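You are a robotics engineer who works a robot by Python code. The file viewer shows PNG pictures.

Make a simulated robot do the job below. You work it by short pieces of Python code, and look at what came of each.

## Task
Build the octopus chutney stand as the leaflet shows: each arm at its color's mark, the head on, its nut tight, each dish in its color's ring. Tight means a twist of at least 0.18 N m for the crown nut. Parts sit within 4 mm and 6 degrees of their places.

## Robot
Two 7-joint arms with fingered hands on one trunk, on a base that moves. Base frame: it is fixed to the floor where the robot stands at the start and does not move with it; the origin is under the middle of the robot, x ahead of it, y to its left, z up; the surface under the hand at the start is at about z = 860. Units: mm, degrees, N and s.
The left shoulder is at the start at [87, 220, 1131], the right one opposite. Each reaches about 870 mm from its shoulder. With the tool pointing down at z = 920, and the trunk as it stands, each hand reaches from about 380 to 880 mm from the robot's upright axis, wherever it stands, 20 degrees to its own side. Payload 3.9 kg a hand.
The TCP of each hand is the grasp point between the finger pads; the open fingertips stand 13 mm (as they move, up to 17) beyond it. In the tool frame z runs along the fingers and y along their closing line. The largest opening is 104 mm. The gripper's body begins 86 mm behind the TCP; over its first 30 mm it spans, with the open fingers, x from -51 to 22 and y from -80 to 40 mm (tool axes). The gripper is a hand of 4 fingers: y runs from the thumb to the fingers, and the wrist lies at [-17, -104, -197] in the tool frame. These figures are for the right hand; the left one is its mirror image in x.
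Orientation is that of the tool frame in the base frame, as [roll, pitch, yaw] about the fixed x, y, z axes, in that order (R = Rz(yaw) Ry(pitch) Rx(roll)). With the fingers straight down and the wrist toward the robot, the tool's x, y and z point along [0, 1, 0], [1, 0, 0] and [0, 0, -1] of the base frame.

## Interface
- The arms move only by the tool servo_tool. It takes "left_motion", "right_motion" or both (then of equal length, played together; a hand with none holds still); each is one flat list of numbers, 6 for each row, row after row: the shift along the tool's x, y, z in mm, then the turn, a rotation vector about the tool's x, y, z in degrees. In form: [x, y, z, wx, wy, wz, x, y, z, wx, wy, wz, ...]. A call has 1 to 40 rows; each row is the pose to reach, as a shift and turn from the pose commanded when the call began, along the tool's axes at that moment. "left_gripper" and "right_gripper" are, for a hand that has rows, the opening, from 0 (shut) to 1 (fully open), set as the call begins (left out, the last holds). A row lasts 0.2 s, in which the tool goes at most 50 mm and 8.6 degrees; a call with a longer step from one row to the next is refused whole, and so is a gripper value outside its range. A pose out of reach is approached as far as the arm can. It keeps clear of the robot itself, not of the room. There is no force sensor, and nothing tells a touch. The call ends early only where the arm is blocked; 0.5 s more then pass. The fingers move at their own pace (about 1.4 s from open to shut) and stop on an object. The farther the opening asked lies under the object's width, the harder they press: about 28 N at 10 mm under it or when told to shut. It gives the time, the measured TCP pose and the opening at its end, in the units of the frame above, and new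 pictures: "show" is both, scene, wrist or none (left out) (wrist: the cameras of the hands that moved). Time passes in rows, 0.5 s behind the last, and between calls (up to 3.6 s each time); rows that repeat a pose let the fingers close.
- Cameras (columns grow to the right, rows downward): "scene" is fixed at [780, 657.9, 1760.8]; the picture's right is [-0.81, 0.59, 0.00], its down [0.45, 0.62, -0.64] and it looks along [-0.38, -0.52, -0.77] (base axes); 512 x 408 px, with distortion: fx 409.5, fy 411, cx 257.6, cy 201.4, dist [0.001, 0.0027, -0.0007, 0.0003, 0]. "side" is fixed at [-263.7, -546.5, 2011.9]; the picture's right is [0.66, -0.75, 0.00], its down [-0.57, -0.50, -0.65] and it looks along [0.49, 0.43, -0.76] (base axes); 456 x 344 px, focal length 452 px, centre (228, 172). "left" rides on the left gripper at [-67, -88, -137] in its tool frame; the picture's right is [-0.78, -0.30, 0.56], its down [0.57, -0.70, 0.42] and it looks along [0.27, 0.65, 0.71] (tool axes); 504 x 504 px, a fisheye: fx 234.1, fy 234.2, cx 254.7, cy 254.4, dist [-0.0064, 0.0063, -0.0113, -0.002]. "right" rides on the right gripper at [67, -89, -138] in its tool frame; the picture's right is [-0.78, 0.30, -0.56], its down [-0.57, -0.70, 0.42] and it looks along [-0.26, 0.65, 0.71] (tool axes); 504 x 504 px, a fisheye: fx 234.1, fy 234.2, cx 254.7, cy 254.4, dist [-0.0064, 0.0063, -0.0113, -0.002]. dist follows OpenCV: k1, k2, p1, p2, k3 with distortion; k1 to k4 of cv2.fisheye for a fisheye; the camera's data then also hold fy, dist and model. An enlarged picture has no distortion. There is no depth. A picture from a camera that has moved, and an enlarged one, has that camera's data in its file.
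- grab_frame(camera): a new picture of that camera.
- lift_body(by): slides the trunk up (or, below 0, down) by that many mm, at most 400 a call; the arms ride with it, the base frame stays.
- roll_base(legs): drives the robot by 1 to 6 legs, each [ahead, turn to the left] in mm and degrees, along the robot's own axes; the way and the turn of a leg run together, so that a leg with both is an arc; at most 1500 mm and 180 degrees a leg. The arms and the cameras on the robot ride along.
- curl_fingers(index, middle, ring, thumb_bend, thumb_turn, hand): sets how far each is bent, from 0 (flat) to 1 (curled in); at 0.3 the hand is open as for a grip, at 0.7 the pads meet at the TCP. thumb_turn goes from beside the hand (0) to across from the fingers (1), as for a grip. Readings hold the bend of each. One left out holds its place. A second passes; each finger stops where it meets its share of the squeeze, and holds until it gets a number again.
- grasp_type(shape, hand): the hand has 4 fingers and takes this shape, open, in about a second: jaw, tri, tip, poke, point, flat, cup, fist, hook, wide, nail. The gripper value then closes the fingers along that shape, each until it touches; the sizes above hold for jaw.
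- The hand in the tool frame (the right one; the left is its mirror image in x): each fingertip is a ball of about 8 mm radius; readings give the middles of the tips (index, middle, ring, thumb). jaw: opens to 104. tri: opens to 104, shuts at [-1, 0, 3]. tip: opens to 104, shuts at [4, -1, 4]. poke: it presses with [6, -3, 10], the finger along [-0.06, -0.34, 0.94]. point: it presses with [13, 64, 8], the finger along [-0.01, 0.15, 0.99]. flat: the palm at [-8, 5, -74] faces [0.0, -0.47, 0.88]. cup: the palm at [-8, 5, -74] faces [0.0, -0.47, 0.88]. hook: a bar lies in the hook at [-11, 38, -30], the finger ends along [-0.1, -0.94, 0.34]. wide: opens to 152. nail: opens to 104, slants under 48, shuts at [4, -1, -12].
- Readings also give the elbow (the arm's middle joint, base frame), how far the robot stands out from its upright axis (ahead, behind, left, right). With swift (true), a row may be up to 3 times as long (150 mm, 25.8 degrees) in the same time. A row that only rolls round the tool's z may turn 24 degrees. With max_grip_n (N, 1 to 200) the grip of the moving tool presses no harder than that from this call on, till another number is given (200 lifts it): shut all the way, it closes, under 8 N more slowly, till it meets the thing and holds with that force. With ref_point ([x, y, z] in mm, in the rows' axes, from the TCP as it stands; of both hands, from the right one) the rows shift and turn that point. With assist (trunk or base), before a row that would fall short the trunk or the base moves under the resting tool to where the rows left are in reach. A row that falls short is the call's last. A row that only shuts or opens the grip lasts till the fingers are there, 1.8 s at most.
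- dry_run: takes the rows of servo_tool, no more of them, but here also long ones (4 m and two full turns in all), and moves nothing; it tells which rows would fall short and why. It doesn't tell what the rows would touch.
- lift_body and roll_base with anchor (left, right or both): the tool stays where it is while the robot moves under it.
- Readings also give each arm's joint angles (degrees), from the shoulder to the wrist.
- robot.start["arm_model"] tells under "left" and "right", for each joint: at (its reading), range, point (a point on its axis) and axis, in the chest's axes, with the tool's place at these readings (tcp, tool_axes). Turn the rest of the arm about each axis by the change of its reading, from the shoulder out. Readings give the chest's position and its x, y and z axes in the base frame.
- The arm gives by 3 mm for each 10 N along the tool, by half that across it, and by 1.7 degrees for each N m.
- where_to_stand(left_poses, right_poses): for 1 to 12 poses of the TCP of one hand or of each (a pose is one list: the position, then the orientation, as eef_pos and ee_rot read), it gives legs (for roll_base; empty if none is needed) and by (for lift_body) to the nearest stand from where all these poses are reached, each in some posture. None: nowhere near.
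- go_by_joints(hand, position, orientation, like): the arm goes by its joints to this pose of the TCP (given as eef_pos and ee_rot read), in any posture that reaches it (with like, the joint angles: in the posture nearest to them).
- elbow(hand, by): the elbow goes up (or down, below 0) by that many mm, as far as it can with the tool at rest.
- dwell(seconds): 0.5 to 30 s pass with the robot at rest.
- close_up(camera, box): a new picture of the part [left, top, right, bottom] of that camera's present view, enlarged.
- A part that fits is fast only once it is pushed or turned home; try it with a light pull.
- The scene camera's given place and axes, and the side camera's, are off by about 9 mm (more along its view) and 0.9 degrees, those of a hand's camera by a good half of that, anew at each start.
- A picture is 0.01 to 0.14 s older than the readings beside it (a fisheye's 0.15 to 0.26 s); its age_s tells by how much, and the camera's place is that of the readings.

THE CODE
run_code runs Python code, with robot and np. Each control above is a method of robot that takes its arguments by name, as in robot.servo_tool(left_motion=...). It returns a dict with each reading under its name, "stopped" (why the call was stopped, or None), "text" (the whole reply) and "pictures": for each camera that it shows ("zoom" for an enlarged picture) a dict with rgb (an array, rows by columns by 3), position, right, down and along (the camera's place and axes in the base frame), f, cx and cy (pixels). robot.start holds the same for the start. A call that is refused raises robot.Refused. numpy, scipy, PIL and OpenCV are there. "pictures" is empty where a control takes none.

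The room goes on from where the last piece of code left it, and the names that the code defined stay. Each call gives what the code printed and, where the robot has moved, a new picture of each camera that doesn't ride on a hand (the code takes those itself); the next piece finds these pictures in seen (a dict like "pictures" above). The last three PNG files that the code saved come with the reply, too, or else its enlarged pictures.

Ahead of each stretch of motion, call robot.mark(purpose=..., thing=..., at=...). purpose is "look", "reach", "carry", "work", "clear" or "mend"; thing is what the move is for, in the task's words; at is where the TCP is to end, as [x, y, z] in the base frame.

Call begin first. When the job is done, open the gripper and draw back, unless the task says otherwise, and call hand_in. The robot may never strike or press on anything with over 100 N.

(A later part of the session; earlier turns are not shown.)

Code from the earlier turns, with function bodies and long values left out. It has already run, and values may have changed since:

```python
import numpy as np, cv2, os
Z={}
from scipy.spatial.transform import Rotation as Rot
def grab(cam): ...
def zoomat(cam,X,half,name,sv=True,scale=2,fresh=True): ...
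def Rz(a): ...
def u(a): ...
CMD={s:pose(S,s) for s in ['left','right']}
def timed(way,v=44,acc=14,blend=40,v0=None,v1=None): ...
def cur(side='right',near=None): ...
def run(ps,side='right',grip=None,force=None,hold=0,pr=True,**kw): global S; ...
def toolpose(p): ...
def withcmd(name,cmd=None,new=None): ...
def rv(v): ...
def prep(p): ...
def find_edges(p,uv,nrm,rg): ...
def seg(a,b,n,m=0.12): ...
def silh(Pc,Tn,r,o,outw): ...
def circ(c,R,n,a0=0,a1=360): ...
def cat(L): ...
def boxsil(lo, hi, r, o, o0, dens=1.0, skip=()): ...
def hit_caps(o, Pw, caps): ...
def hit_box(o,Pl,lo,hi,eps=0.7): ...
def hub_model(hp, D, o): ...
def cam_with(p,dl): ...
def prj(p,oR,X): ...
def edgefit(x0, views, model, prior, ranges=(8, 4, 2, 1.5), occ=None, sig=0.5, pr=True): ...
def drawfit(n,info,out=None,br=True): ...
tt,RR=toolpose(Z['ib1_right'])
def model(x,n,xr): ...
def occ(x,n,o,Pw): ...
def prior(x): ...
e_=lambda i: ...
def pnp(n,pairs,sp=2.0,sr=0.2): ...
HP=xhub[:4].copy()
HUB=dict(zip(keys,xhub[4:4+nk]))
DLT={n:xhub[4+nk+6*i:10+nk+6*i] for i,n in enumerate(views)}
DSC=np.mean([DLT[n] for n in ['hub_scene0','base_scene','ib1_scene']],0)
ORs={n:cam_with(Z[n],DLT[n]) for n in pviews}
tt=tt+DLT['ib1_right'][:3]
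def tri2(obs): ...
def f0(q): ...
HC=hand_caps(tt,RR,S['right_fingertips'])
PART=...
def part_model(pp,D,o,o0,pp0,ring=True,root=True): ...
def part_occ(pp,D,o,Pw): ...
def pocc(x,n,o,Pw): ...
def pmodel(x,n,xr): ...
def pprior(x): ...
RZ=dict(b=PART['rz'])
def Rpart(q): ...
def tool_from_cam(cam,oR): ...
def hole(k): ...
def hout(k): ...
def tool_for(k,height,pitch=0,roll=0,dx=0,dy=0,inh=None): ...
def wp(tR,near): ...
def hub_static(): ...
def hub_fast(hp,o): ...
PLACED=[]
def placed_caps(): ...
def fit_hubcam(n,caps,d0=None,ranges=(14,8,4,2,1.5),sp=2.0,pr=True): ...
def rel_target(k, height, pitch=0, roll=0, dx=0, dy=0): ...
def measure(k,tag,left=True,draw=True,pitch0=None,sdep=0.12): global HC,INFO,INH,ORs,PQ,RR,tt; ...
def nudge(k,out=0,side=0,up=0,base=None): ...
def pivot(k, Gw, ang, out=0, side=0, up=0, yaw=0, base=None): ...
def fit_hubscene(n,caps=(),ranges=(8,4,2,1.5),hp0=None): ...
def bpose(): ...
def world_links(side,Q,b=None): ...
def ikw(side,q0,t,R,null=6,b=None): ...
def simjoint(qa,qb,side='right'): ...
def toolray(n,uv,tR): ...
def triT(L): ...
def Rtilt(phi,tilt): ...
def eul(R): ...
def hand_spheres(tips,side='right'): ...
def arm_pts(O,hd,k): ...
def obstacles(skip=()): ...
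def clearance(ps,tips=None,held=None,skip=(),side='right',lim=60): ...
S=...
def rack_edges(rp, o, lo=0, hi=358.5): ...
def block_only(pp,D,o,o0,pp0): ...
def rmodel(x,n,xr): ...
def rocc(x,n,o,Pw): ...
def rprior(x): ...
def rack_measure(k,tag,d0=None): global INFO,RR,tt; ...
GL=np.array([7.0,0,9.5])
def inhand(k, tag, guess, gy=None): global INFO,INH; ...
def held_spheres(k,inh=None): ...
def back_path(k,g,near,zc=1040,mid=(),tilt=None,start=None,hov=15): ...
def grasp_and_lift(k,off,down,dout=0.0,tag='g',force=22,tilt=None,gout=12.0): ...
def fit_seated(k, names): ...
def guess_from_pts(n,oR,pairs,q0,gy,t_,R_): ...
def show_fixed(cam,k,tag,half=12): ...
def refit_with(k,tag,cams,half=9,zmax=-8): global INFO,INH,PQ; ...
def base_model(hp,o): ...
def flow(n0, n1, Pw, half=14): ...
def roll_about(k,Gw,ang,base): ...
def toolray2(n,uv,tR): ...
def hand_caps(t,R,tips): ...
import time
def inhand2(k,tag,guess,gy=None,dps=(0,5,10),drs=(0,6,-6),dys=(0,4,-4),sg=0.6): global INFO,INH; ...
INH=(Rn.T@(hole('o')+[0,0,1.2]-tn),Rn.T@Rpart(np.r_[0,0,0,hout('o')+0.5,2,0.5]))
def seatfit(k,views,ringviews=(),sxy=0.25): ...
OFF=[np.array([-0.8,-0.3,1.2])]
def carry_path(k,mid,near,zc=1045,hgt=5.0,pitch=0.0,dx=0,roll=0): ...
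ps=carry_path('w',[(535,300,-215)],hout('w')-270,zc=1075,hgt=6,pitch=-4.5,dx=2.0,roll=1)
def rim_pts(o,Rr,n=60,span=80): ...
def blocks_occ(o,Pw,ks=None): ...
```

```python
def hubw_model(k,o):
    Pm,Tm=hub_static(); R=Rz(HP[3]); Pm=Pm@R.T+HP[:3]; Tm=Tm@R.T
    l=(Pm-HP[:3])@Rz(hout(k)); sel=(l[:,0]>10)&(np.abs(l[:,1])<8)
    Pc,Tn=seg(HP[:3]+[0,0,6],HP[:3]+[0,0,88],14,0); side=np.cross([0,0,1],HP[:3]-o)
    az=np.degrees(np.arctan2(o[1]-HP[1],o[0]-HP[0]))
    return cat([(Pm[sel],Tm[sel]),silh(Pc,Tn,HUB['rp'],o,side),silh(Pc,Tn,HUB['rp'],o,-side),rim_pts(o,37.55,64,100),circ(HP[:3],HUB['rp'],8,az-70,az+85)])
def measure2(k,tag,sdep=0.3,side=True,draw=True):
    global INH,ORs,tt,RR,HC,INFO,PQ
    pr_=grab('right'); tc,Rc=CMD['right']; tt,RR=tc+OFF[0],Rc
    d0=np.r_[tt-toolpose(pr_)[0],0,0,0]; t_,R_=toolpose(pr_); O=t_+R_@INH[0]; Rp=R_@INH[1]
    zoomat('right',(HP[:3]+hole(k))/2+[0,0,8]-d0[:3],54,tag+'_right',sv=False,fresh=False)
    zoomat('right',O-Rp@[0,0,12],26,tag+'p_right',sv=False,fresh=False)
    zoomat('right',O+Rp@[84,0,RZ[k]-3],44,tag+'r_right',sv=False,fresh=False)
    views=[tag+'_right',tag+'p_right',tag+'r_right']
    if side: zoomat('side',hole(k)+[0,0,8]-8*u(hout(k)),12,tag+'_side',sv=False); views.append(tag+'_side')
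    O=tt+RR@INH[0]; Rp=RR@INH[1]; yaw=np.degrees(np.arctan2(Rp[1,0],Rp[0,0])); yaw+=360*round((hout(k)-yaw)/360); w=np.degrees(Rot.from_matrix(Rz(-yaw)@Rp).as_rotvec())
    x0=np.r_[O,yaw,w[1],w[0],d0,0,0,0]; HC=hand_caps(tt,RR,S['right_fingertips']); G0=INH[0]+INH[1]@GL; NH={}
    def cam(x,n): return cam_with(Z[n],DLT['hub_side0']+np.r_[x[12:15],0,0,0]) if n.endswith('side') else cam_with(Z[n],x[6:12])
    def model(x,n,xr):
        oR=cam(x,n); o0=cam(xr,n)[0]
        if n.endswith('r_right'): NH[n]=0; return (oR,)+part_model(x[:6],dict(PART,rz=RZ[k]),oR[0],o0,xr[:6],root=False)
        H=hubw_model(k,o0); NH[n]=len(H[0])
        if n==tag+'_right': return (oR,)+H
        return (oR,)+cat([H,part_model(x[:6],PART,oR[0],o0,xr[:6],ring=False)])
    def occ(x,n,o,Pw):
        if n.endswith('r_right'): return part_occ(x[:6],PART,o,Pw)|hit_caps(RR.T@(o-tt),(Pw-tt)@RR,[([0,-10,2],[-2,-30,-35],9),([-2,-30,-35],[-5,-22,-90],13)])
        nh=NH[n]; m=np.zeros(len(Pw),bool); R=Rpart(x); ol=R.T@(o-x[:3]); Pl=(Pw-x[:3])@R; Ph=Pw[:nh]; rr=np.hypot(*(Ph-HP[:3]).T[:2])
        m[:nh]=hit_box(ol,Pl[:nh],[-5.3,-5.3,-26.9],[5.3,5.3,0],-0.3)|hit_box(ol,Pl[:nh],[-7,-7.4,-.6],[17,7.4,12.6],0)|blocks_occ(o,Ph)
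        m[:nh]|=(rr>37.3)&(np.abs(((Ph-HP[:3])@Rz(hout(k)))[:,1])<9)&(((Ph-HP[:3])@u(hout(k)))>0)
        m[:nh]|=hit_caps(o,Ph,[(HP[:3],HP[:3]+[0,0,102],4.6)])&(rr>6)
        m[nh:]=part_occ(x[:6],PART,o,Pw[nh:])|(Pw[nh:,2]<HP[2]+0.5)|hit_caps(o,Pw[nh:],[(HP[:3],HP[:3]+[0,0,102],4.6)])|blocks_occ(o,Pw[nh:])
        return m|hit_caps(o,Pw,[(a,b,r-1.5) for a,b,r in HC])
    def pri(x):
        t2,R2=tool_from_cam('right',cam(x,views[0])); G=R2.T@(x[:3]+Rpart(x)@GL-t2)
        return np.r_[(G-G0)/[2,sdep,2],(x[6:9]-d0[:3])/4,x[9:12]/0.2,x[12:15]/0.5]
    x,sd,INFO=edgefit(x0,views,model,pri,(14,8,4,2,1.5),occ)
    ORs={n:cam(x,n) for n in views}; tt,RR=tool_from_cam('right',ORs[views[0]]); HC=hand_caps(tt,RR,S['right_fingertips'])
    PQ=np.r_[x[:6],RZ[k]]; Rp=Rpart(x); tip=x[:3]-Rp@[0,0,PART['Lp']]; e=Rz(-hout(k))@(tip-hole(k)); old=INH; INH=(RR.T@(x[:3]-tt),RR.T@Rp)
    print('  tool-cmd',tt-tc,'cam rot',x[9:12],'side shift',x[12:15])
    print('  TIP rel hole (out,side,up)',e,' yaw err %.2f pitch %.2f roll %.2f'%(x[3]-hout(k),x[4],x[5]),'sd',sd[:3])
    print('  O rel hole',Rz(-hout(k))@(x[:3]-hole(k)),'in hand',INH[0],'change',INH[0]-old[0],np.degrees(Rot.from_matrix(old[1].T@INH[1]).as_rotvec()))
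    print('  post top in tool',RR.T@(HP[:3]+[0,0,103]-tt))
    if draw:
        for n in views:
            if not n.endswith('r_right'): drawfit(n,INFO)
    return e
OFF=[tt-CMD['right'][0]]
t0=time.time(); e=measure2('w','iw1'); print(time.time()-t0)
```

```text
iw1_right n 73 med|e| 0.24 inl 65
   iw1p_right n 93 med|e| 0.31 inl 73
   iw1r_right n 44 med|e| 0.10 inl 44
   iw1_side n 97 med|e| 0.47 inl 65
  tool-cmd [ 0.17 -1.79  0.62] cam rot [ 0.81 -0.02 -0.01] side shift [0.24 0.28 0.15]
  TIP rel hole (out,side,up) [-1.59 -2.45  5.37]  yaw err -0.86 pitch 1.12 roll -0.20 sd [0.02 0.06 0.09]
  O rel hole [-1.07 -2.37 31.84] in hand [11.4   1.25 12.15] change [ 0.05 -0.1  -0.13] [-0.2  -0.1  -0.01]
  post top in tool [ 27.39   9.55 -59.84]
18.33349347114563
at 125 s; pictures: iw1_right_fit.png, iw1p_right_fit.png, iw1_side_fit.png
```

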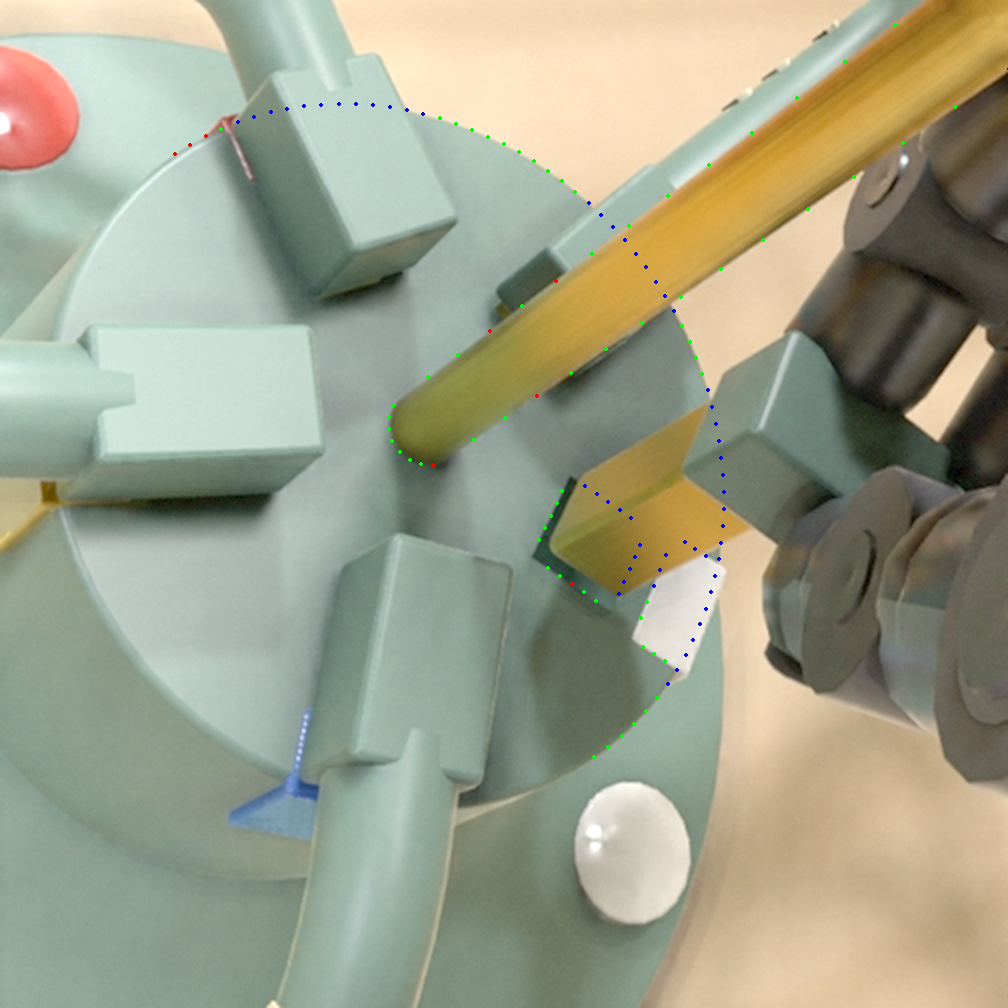

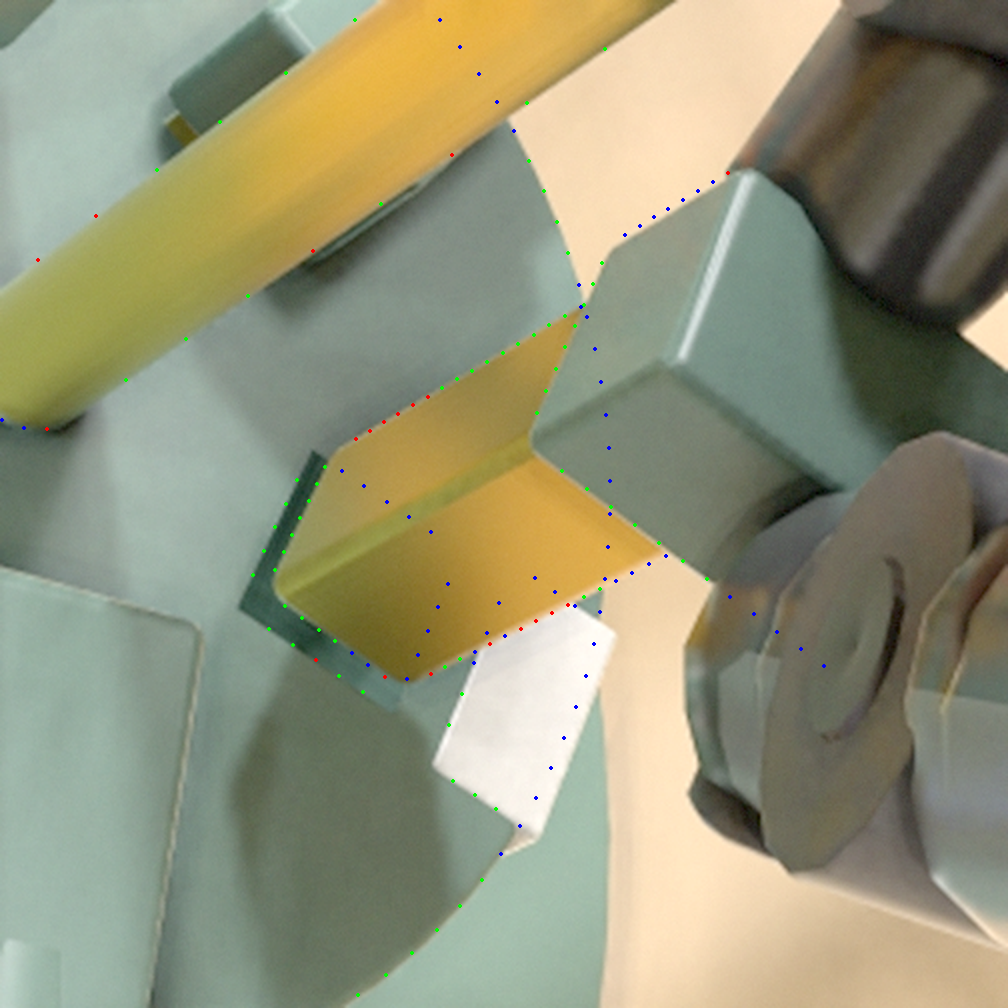

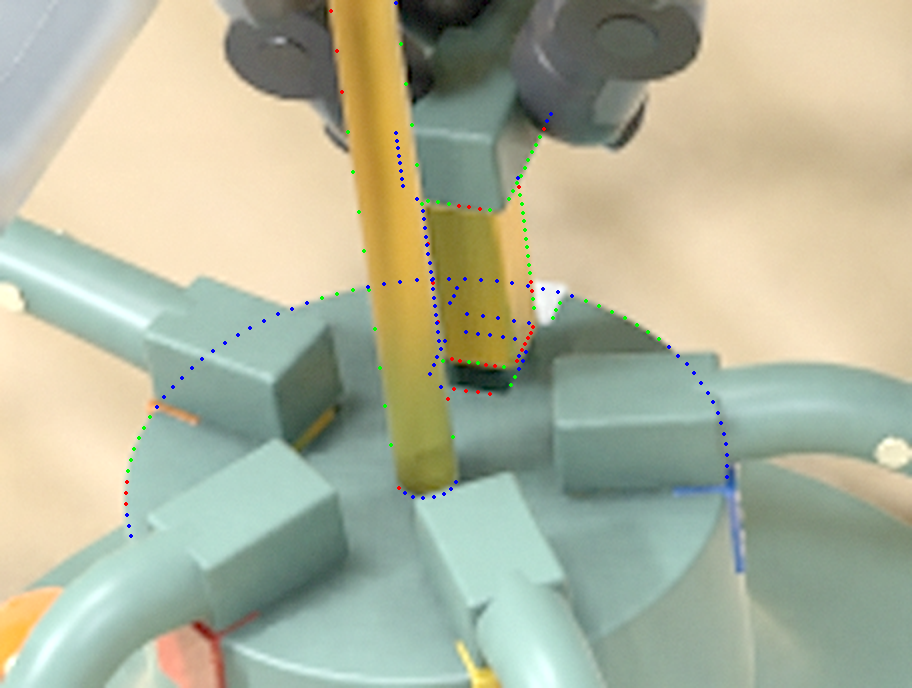

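```python
OFF=[tt-CMD['right'][0]]
Gw=PQ[:3]-Rpart(PQ)@[0,0,26.5]
run([pivot('w',Gw,0,0.6,0.9,-0.8,yaw=0.3),pivot('w',Gw,0,1.25,1.9,-2.2,yaw=0.6),pivot('w',Gw,0,1.35,2.1,-3.2,yaw=0.7)],hold=1)
e=measure2('w','iw2')
```

```text
t 126.3 stop None pos [529.4, 435.5, 971.0] rot [176.1, 4.0, -149.4] w 6.5
  q [61.4, 43.7, -101.7, 84.6, -47.7, 23.7, 92.4] chest [130.7, 256.7, 1437.9] base [131.0, 254.7, 22.7]
  tips [[7.8, 11.9, 3.9], [-11.6, 8.8, 2.6], [-29.6, -5.0, -63.9], [-0.2, -10.8, 2.2]] bend [0.67, 0.7, 1.0, 0.67, 1.0]
  err [ 0.97 -1.29 -0.64] [ 0.07 -0.1   0.  ]
   iw2_right n 66 med|e| 0.23 inl 58
   iw2p_right n 95 med|e| 0.47 inl 61
   iw2r_right n 44 med|e| 0.12 inl 43
   iw2_side n 95 med|e| 0.24 inl 79
  tool-cmd [-0.16 -2.82  1.8 ] cam rot [0.2  0.02 0.1 ] side shift [0.13 0.13 0.14]
  TIP rel hole (out,side,up) [-3.78 -3.05  3.98]  yaw err 0.08 pitch 5.26 roll -3.17 sd [0.02 0.06 0.08]
  O rel hole [-1.35 -1.58 30.29] in hand [12.24  0.92 11.53] change [ 0.84 -0.33 -0.63] [-2.3   4.38 -0.01]
  post top in tool [ 27.52   8.07 -62.17]
at 126 s; pictures: scene, side, iw2_right_fit.png, iw2p_right_fit.png, iw2_side_fit.png
```

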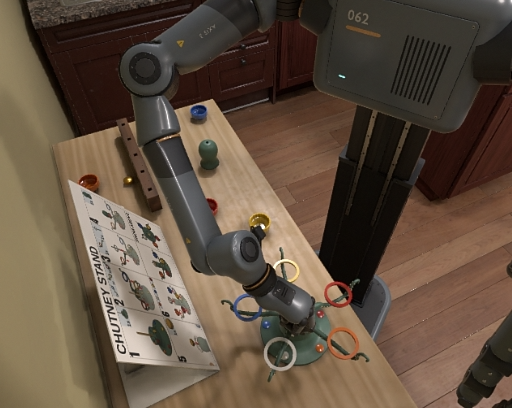

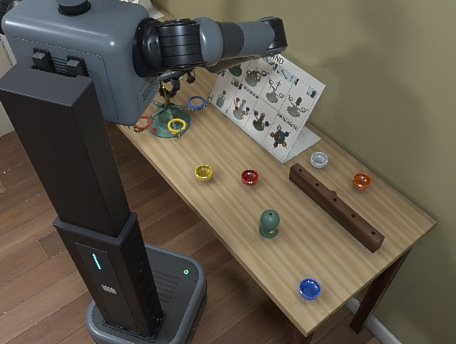

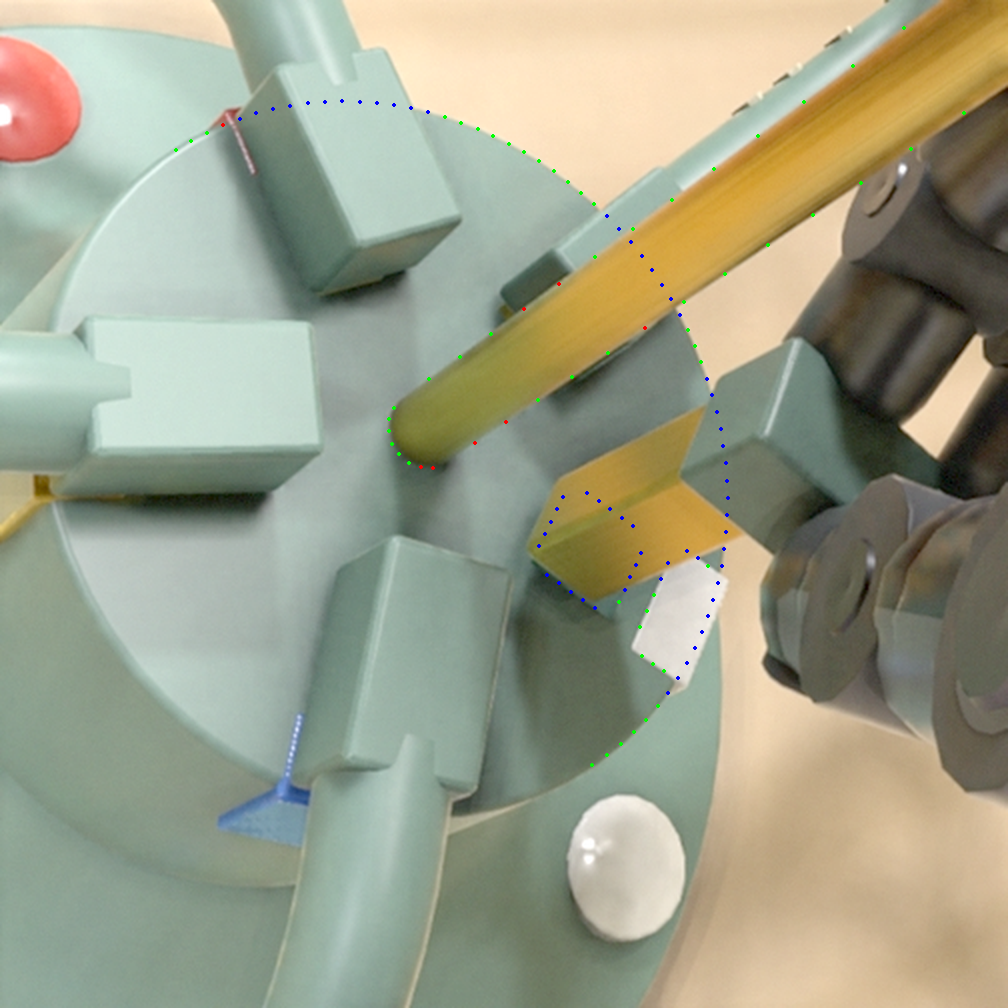

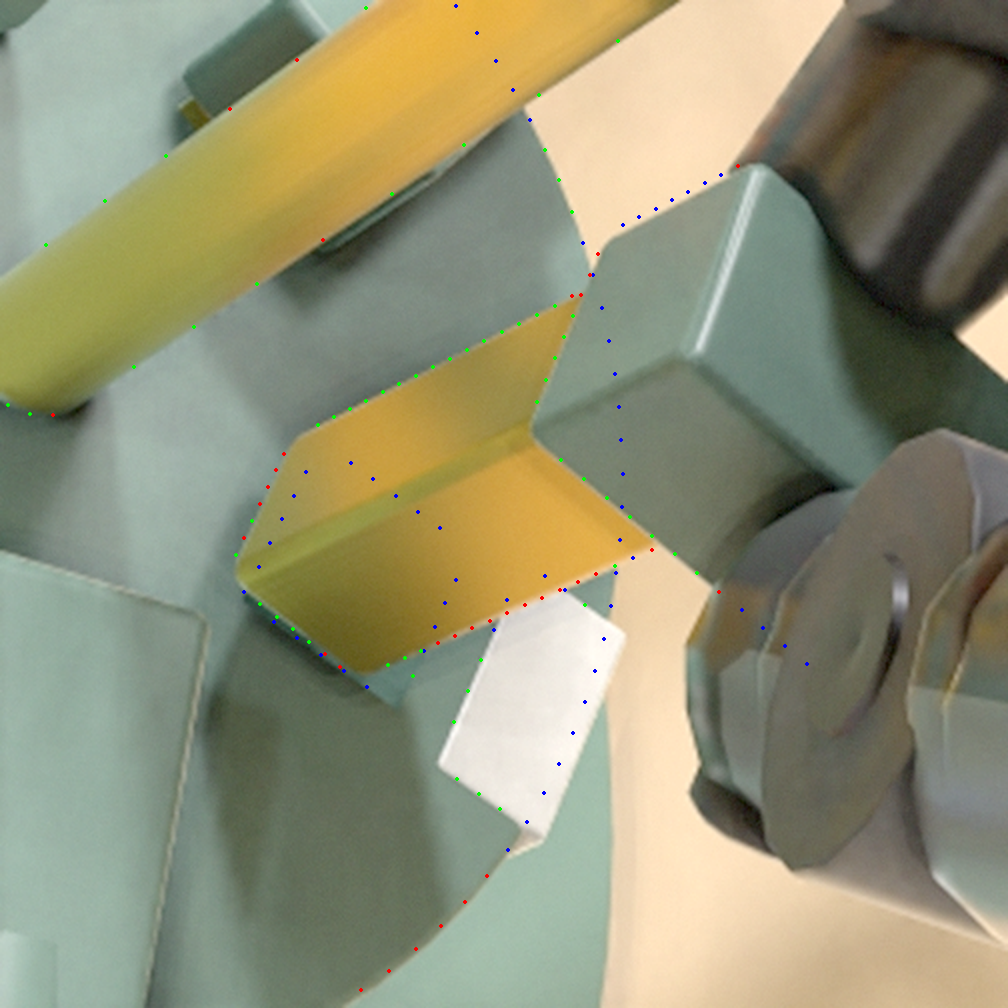

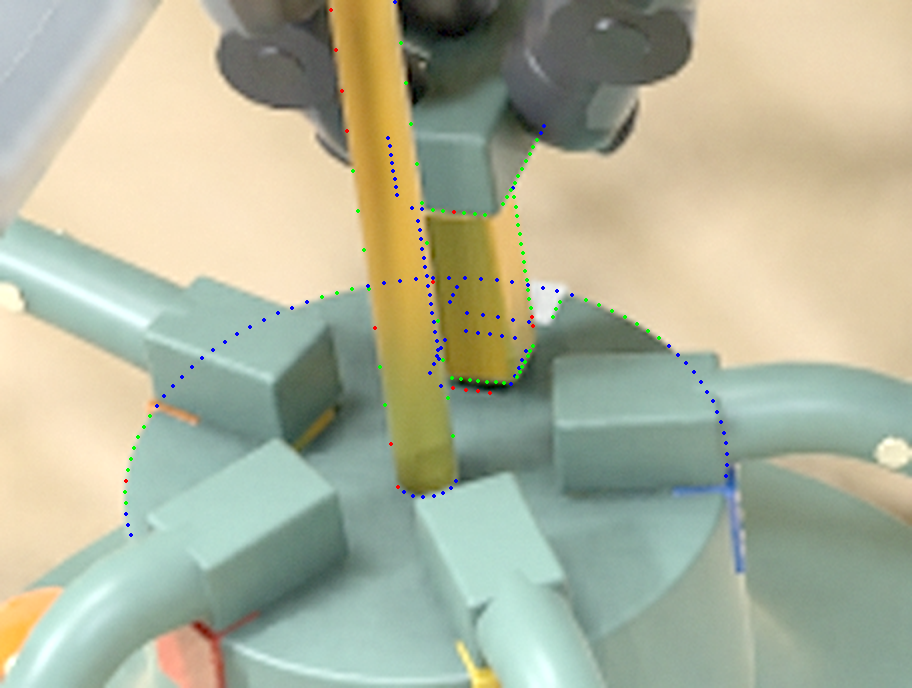

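```python
OFF=[tt-CMD['right'][0]]
w=wp(rel_target('w',2.6,pitch=1.2,roll=-0.5),-240); print(w)
clearance([tool_for('w',2.6,1.2,-0.5),tool_for('w',-10,1.2,-0.5)],lim=15)
run(timed([cur(near=-240),w],v=7,acc=4),hold=2)
e=measure2('w','iw3')
```

```text
(array([528.71, 438.34, 971.09]), np.float64(-238.85279032412546), array([-6.44, -8.02,  0.45]))
{'post': (9.7, 1, array([   0.,   20., -100.])), 'stand o': (13.6, 1, array([ 8., 12.,  4.]))}
t 127.7 stop None pos [528.6, 440.0, 972.0] rot [173.0, 8.0, -149.8] w 6.2
  q [56.7, 45.2, -98.0, 86.2, -47.9, 20.9, 86.4] chest [130.7, 256.2, 1437.9] base [131.0, 254.7, 22.7]
  tips [[7.8, 11.9, 3.9], [-11.6, 8.8, 2.6], [-29.6, -5.0, -63.9], [-0.2, -10.8, 2.2]] bend [0.67, 0.7, 1.0, 0.67, 1.0]
  err [-0.11  1.66  0.91] [0.43 0.22 0.03]
   iw3_right n 72 med|e| 0.24 inl 59
   iw3p_right n 93 med|e| 0.33 inl 72
   iw3r_right n 41 med|e| 0.18 inl 40
   iw3_side n 92 med|e| 0.54 inl 59
  tool-cmd [-1.04 -1.66  0.53] cam rot [ 0.17  0.23 -0.2 ] side shift [0.06 0.03 0.07]
  TIP rel hole (out,side,up) [-0.67  1.88  1.03]  yaw err -1.05 pitch 1.88 roll -0.51 sd [0.02 0.08 0.09]
  O rel hole [ 0.21  2.1  27.48] in hand [12.38  1.19 11.91] change [0.15 0.27 0.38] [-0.29  0.41 -0.84]
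  post top in tool [ 23.91   8.71 -65.62]
at 128 s; pictures: scene, side, iw3_right_fit.png, iw3p_right_fit.png, iw3_side_fit.png
```

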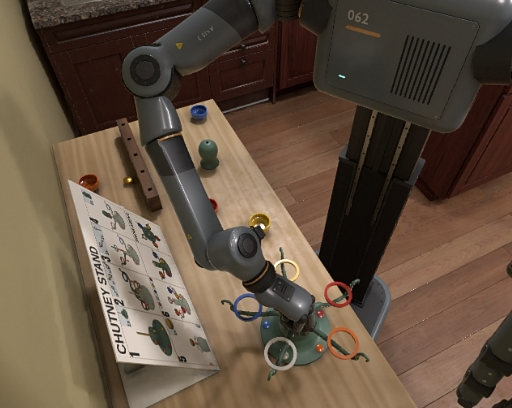

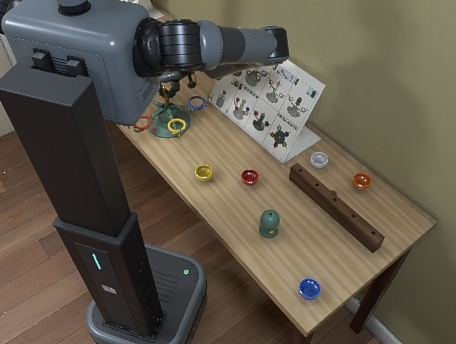

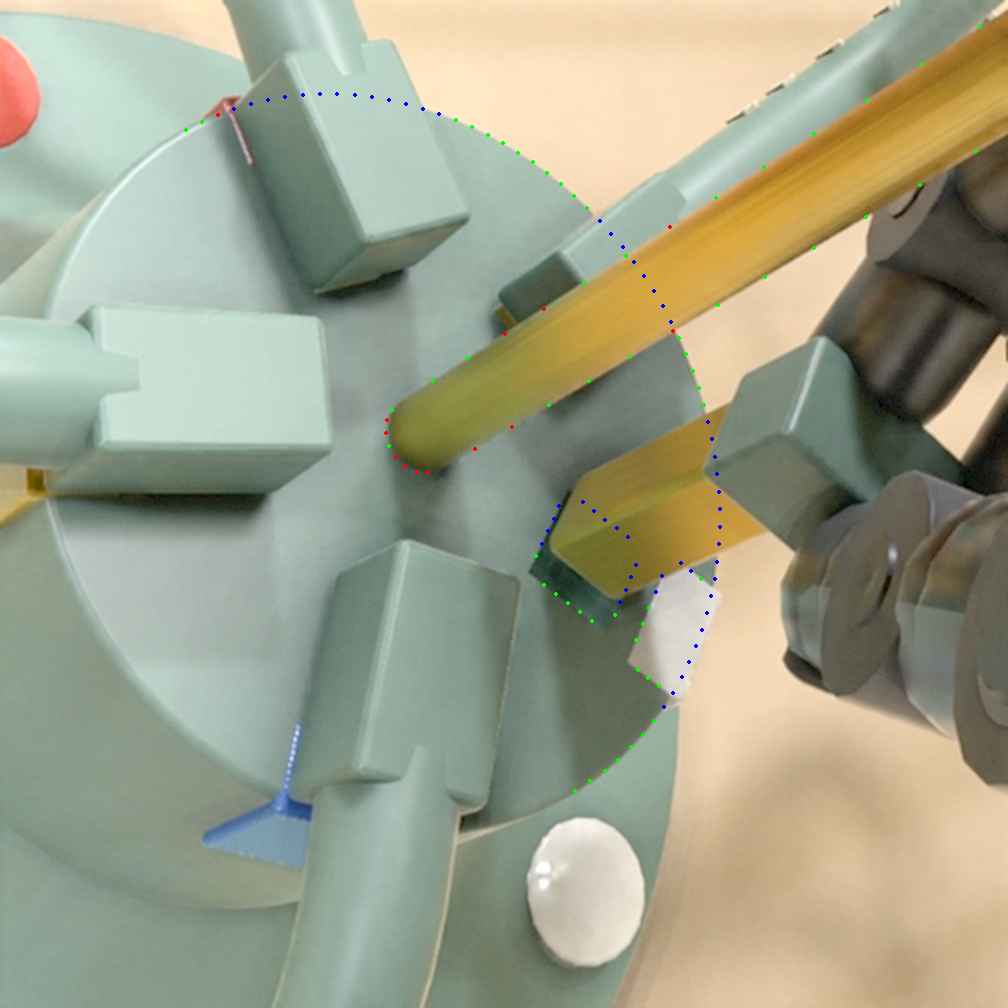

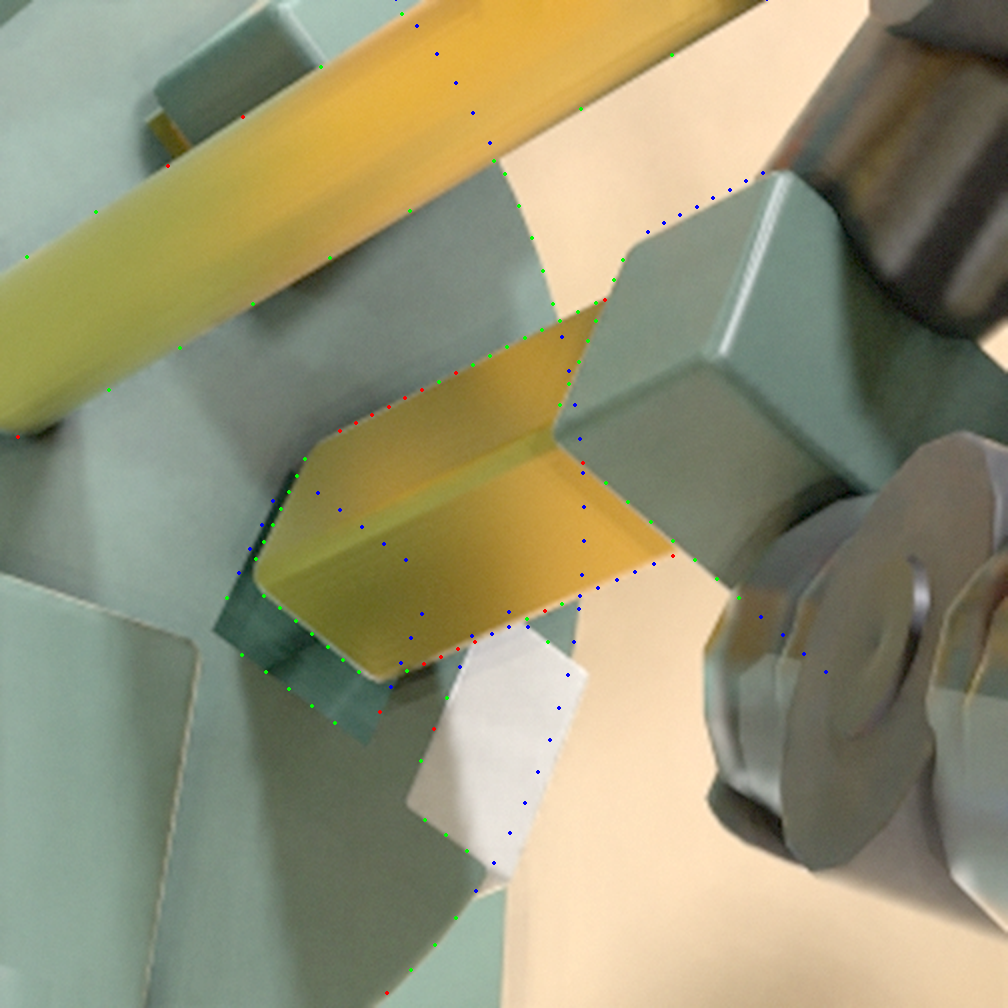

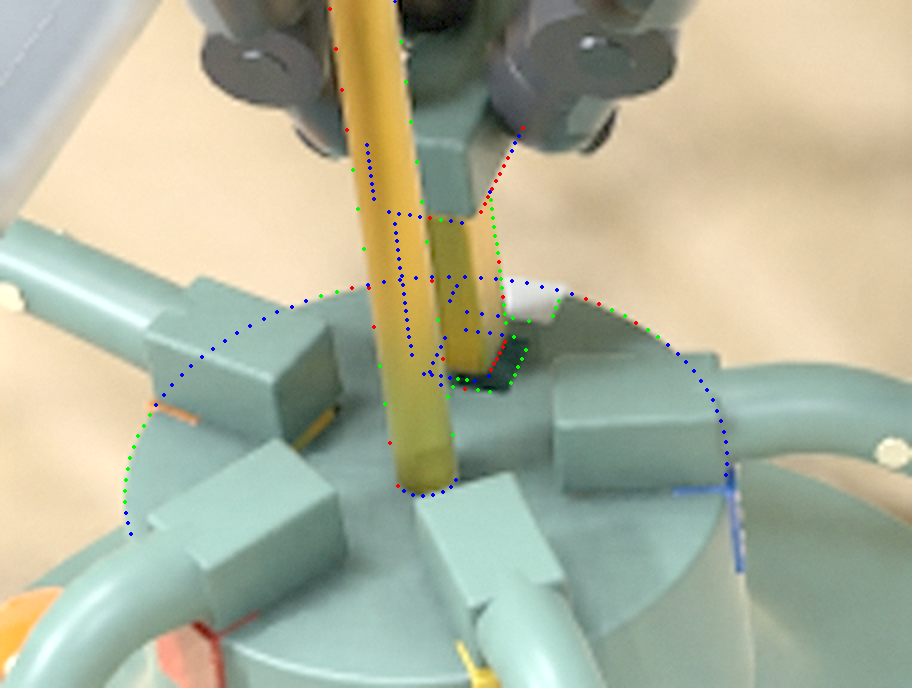

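```python
OFF=[tt-CMD['right'][0]]
Gw=PQ[:3]-Rpart(PQ)@[0,0,26.5]
run([pivot('w',Gw,0,0.3,-1.0,0.1,yaw=0.3),pivot('w',Gw,0,0.45,-1.65,0.1,yaw=0.6)],hold=1)
e=measure2('w','iw4')
```

```text
t 128.4 stop None pos [530.7, 437.9, 970.8] rot [173.6, 8.2, -149.2] w 6.0
  q [57.2, 45.2, -98.2, 86.0, -48.1, 21.4, 86.4] chest [130.8, 256.4, 1437.9] base [131.0, 254.7, 22.7]
  tips [[7.8, 11.9, 3.9], [-11.6, 8.8, 2.6], [-29.6, -5.0, -63.9], [-0.2, -10.8, 2.2]] bend [0.67, 0.7, 1.0, 0.67, 1.0]
  err [ 0.82  0.65 -0.39] [ 0.02 -0.25 -0.06]
   iw4_right n 70 med|e| 0.30 inl 56
   iw4p_right n 91 med|e| 0.44 inl 61
   iw4r_right n 43 med|e| 0.19 inl 43
   iw4_side n 96 med|e| 0.29 inl 78
  tool-cmd [-0.71 -1.94  2.47] cam rot [0.04 0.21 0.06] side shift [0.11 0.1  0.16]
  TIP rel hole (out,side,up) [-0.12 -0.66  3.12]  yaw err -0.18 pitch 1.89 roll -1.03 sd [0.02 0.07 0.08]
  O rel hole [ 0.76 -0.19 29.57] in hand [12.42  1.13 11.82] change [ 0.04 -0.06 -0.09] [-0.    0.04  0.05]
  post top in tool [ 24.72  10.34 -63.51]
at 128 s; pictures: scene, side, iw4_right_fit.png, iw4p_right_fit.png, iw4_side_fit.png
```

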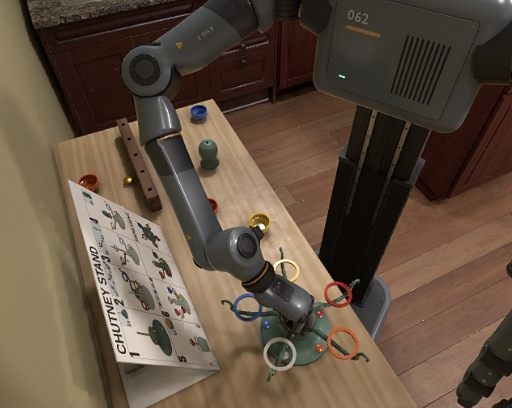

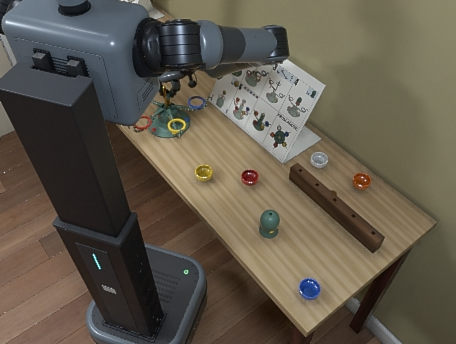

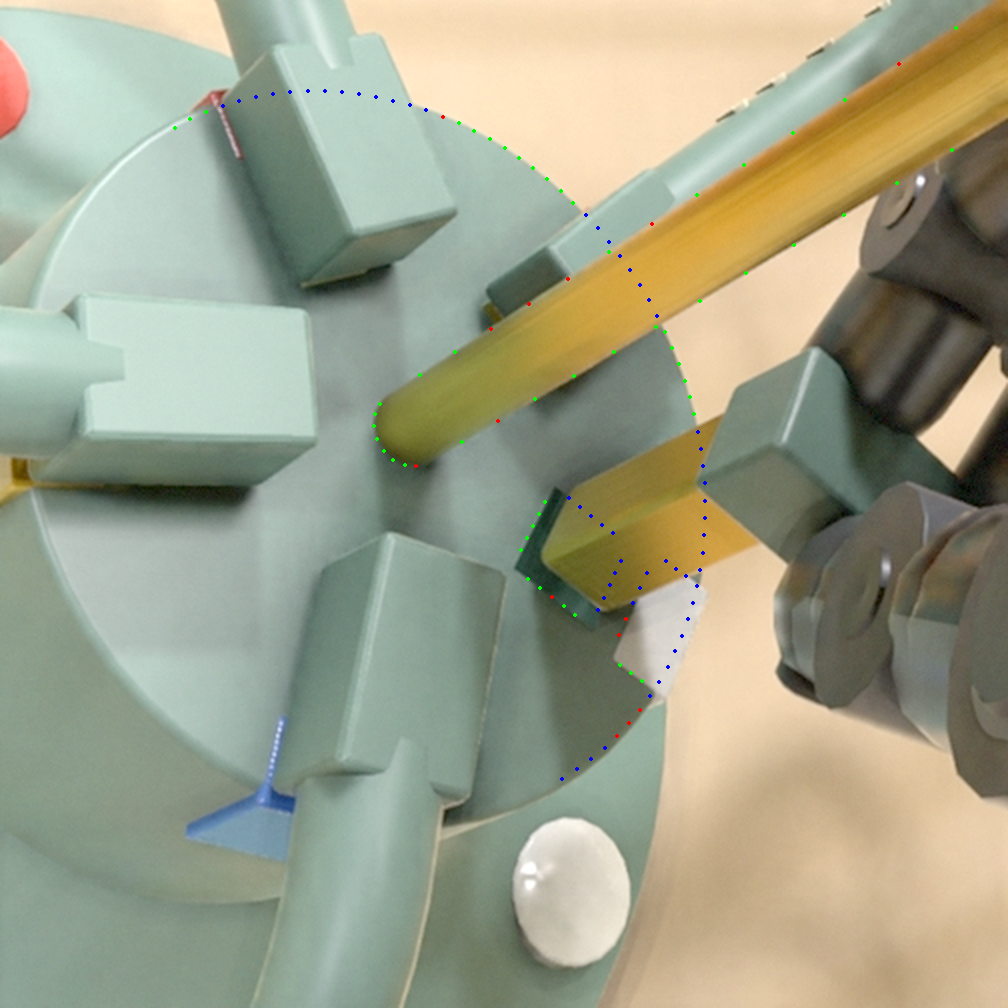

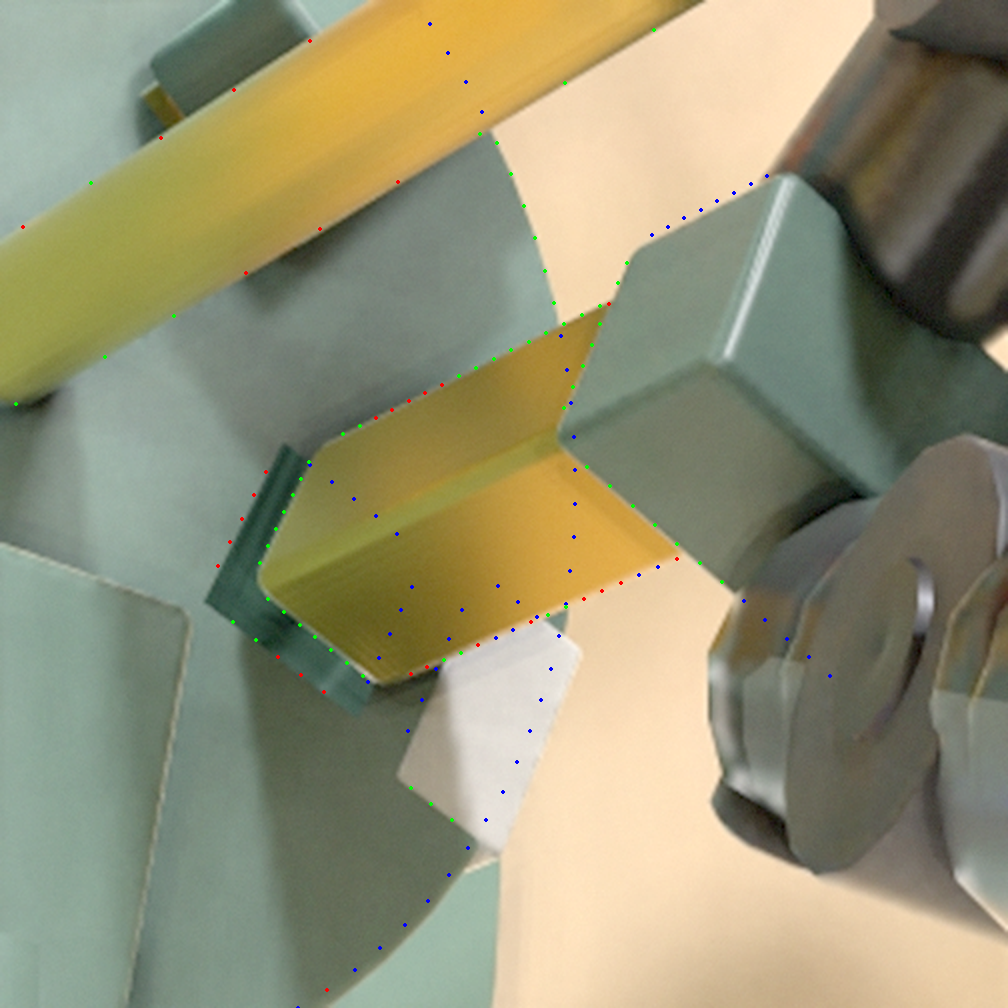

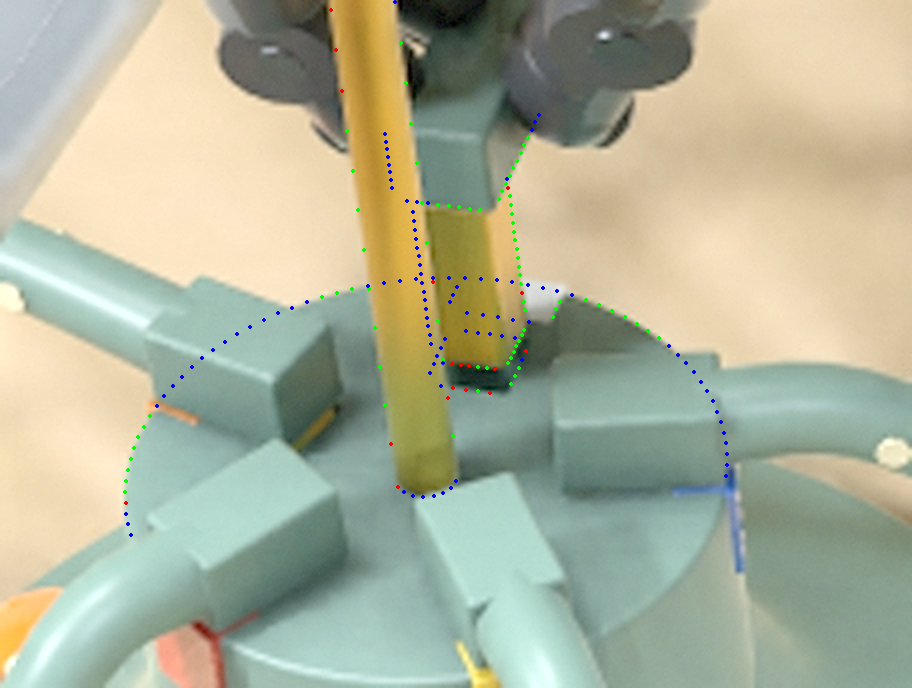

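```python
OFF=[tt-CMD['right'][0]]
robot.mark(purpose='carry',thing='white arm',at=[float(v) for v in tt+[0,0,-29]])
run([nudge('w',0,0.45,-1.2),nudge('w',0,0.5,-3.0),nudge('w',0,0.5,-5.6)],hold=1)
e=measure2('w','iw5')
```

```text
t 129.4 stop None pos [530.3, 438.1, 966.1] rot [173.6, 8.2, -149.2] w 5.8
  q [56.4, 44.6, -98.0, 85.0, -47.9, 21.4, 85.5] chest [130.7, 256.4, 1437.9] base [131.0, 254.7, 22.7]
  tips [[7.8, 11.9, 3.9], [-11.6, 8.8, 2.6], [-29.6, -5.0, -63.9], [-0.2, -10.8, 2.2]] bend [0.67, 0.7, 1.0, 0.67, 1.0]
  err [0.67 0.42 0.51] [ 0.02 -0.25 -0.06]
   iw5_right n 70 med|e| 0.20 inl 62
   iw5p_right n 76 med|e| 0.28 inl 58
   iw5r_right n 44 med|e| 0.12 inl 44
   iw5_side n 82 med|e| 0.29 inl 66
  tool-cmd [ 0.18 -1.15  1.1 ] cam rot [ 0.58  0.18 -0.15] side shift [0.17 0.07 0.18]
  TIP rel hole (out,side,up) [ 0.47  0.06 -3.88]  yaw err -0.29 pitch 2.94 roll -1.26 sd [0.02 0.07 0.08]
  O rel hole [ 1.83  0.63 22.54] in hand [12.6   1.09 11.8 ] change [ 0.18 -0.04 -0.02] [-0.54  1.41  0.11]
  post top in tool [ 24.47  10.66 -70.72]
at 129 s; pictures: scene, side, iw5_right_fit.png, iw5p_right_fit.png, iw5_side_fit.png
```

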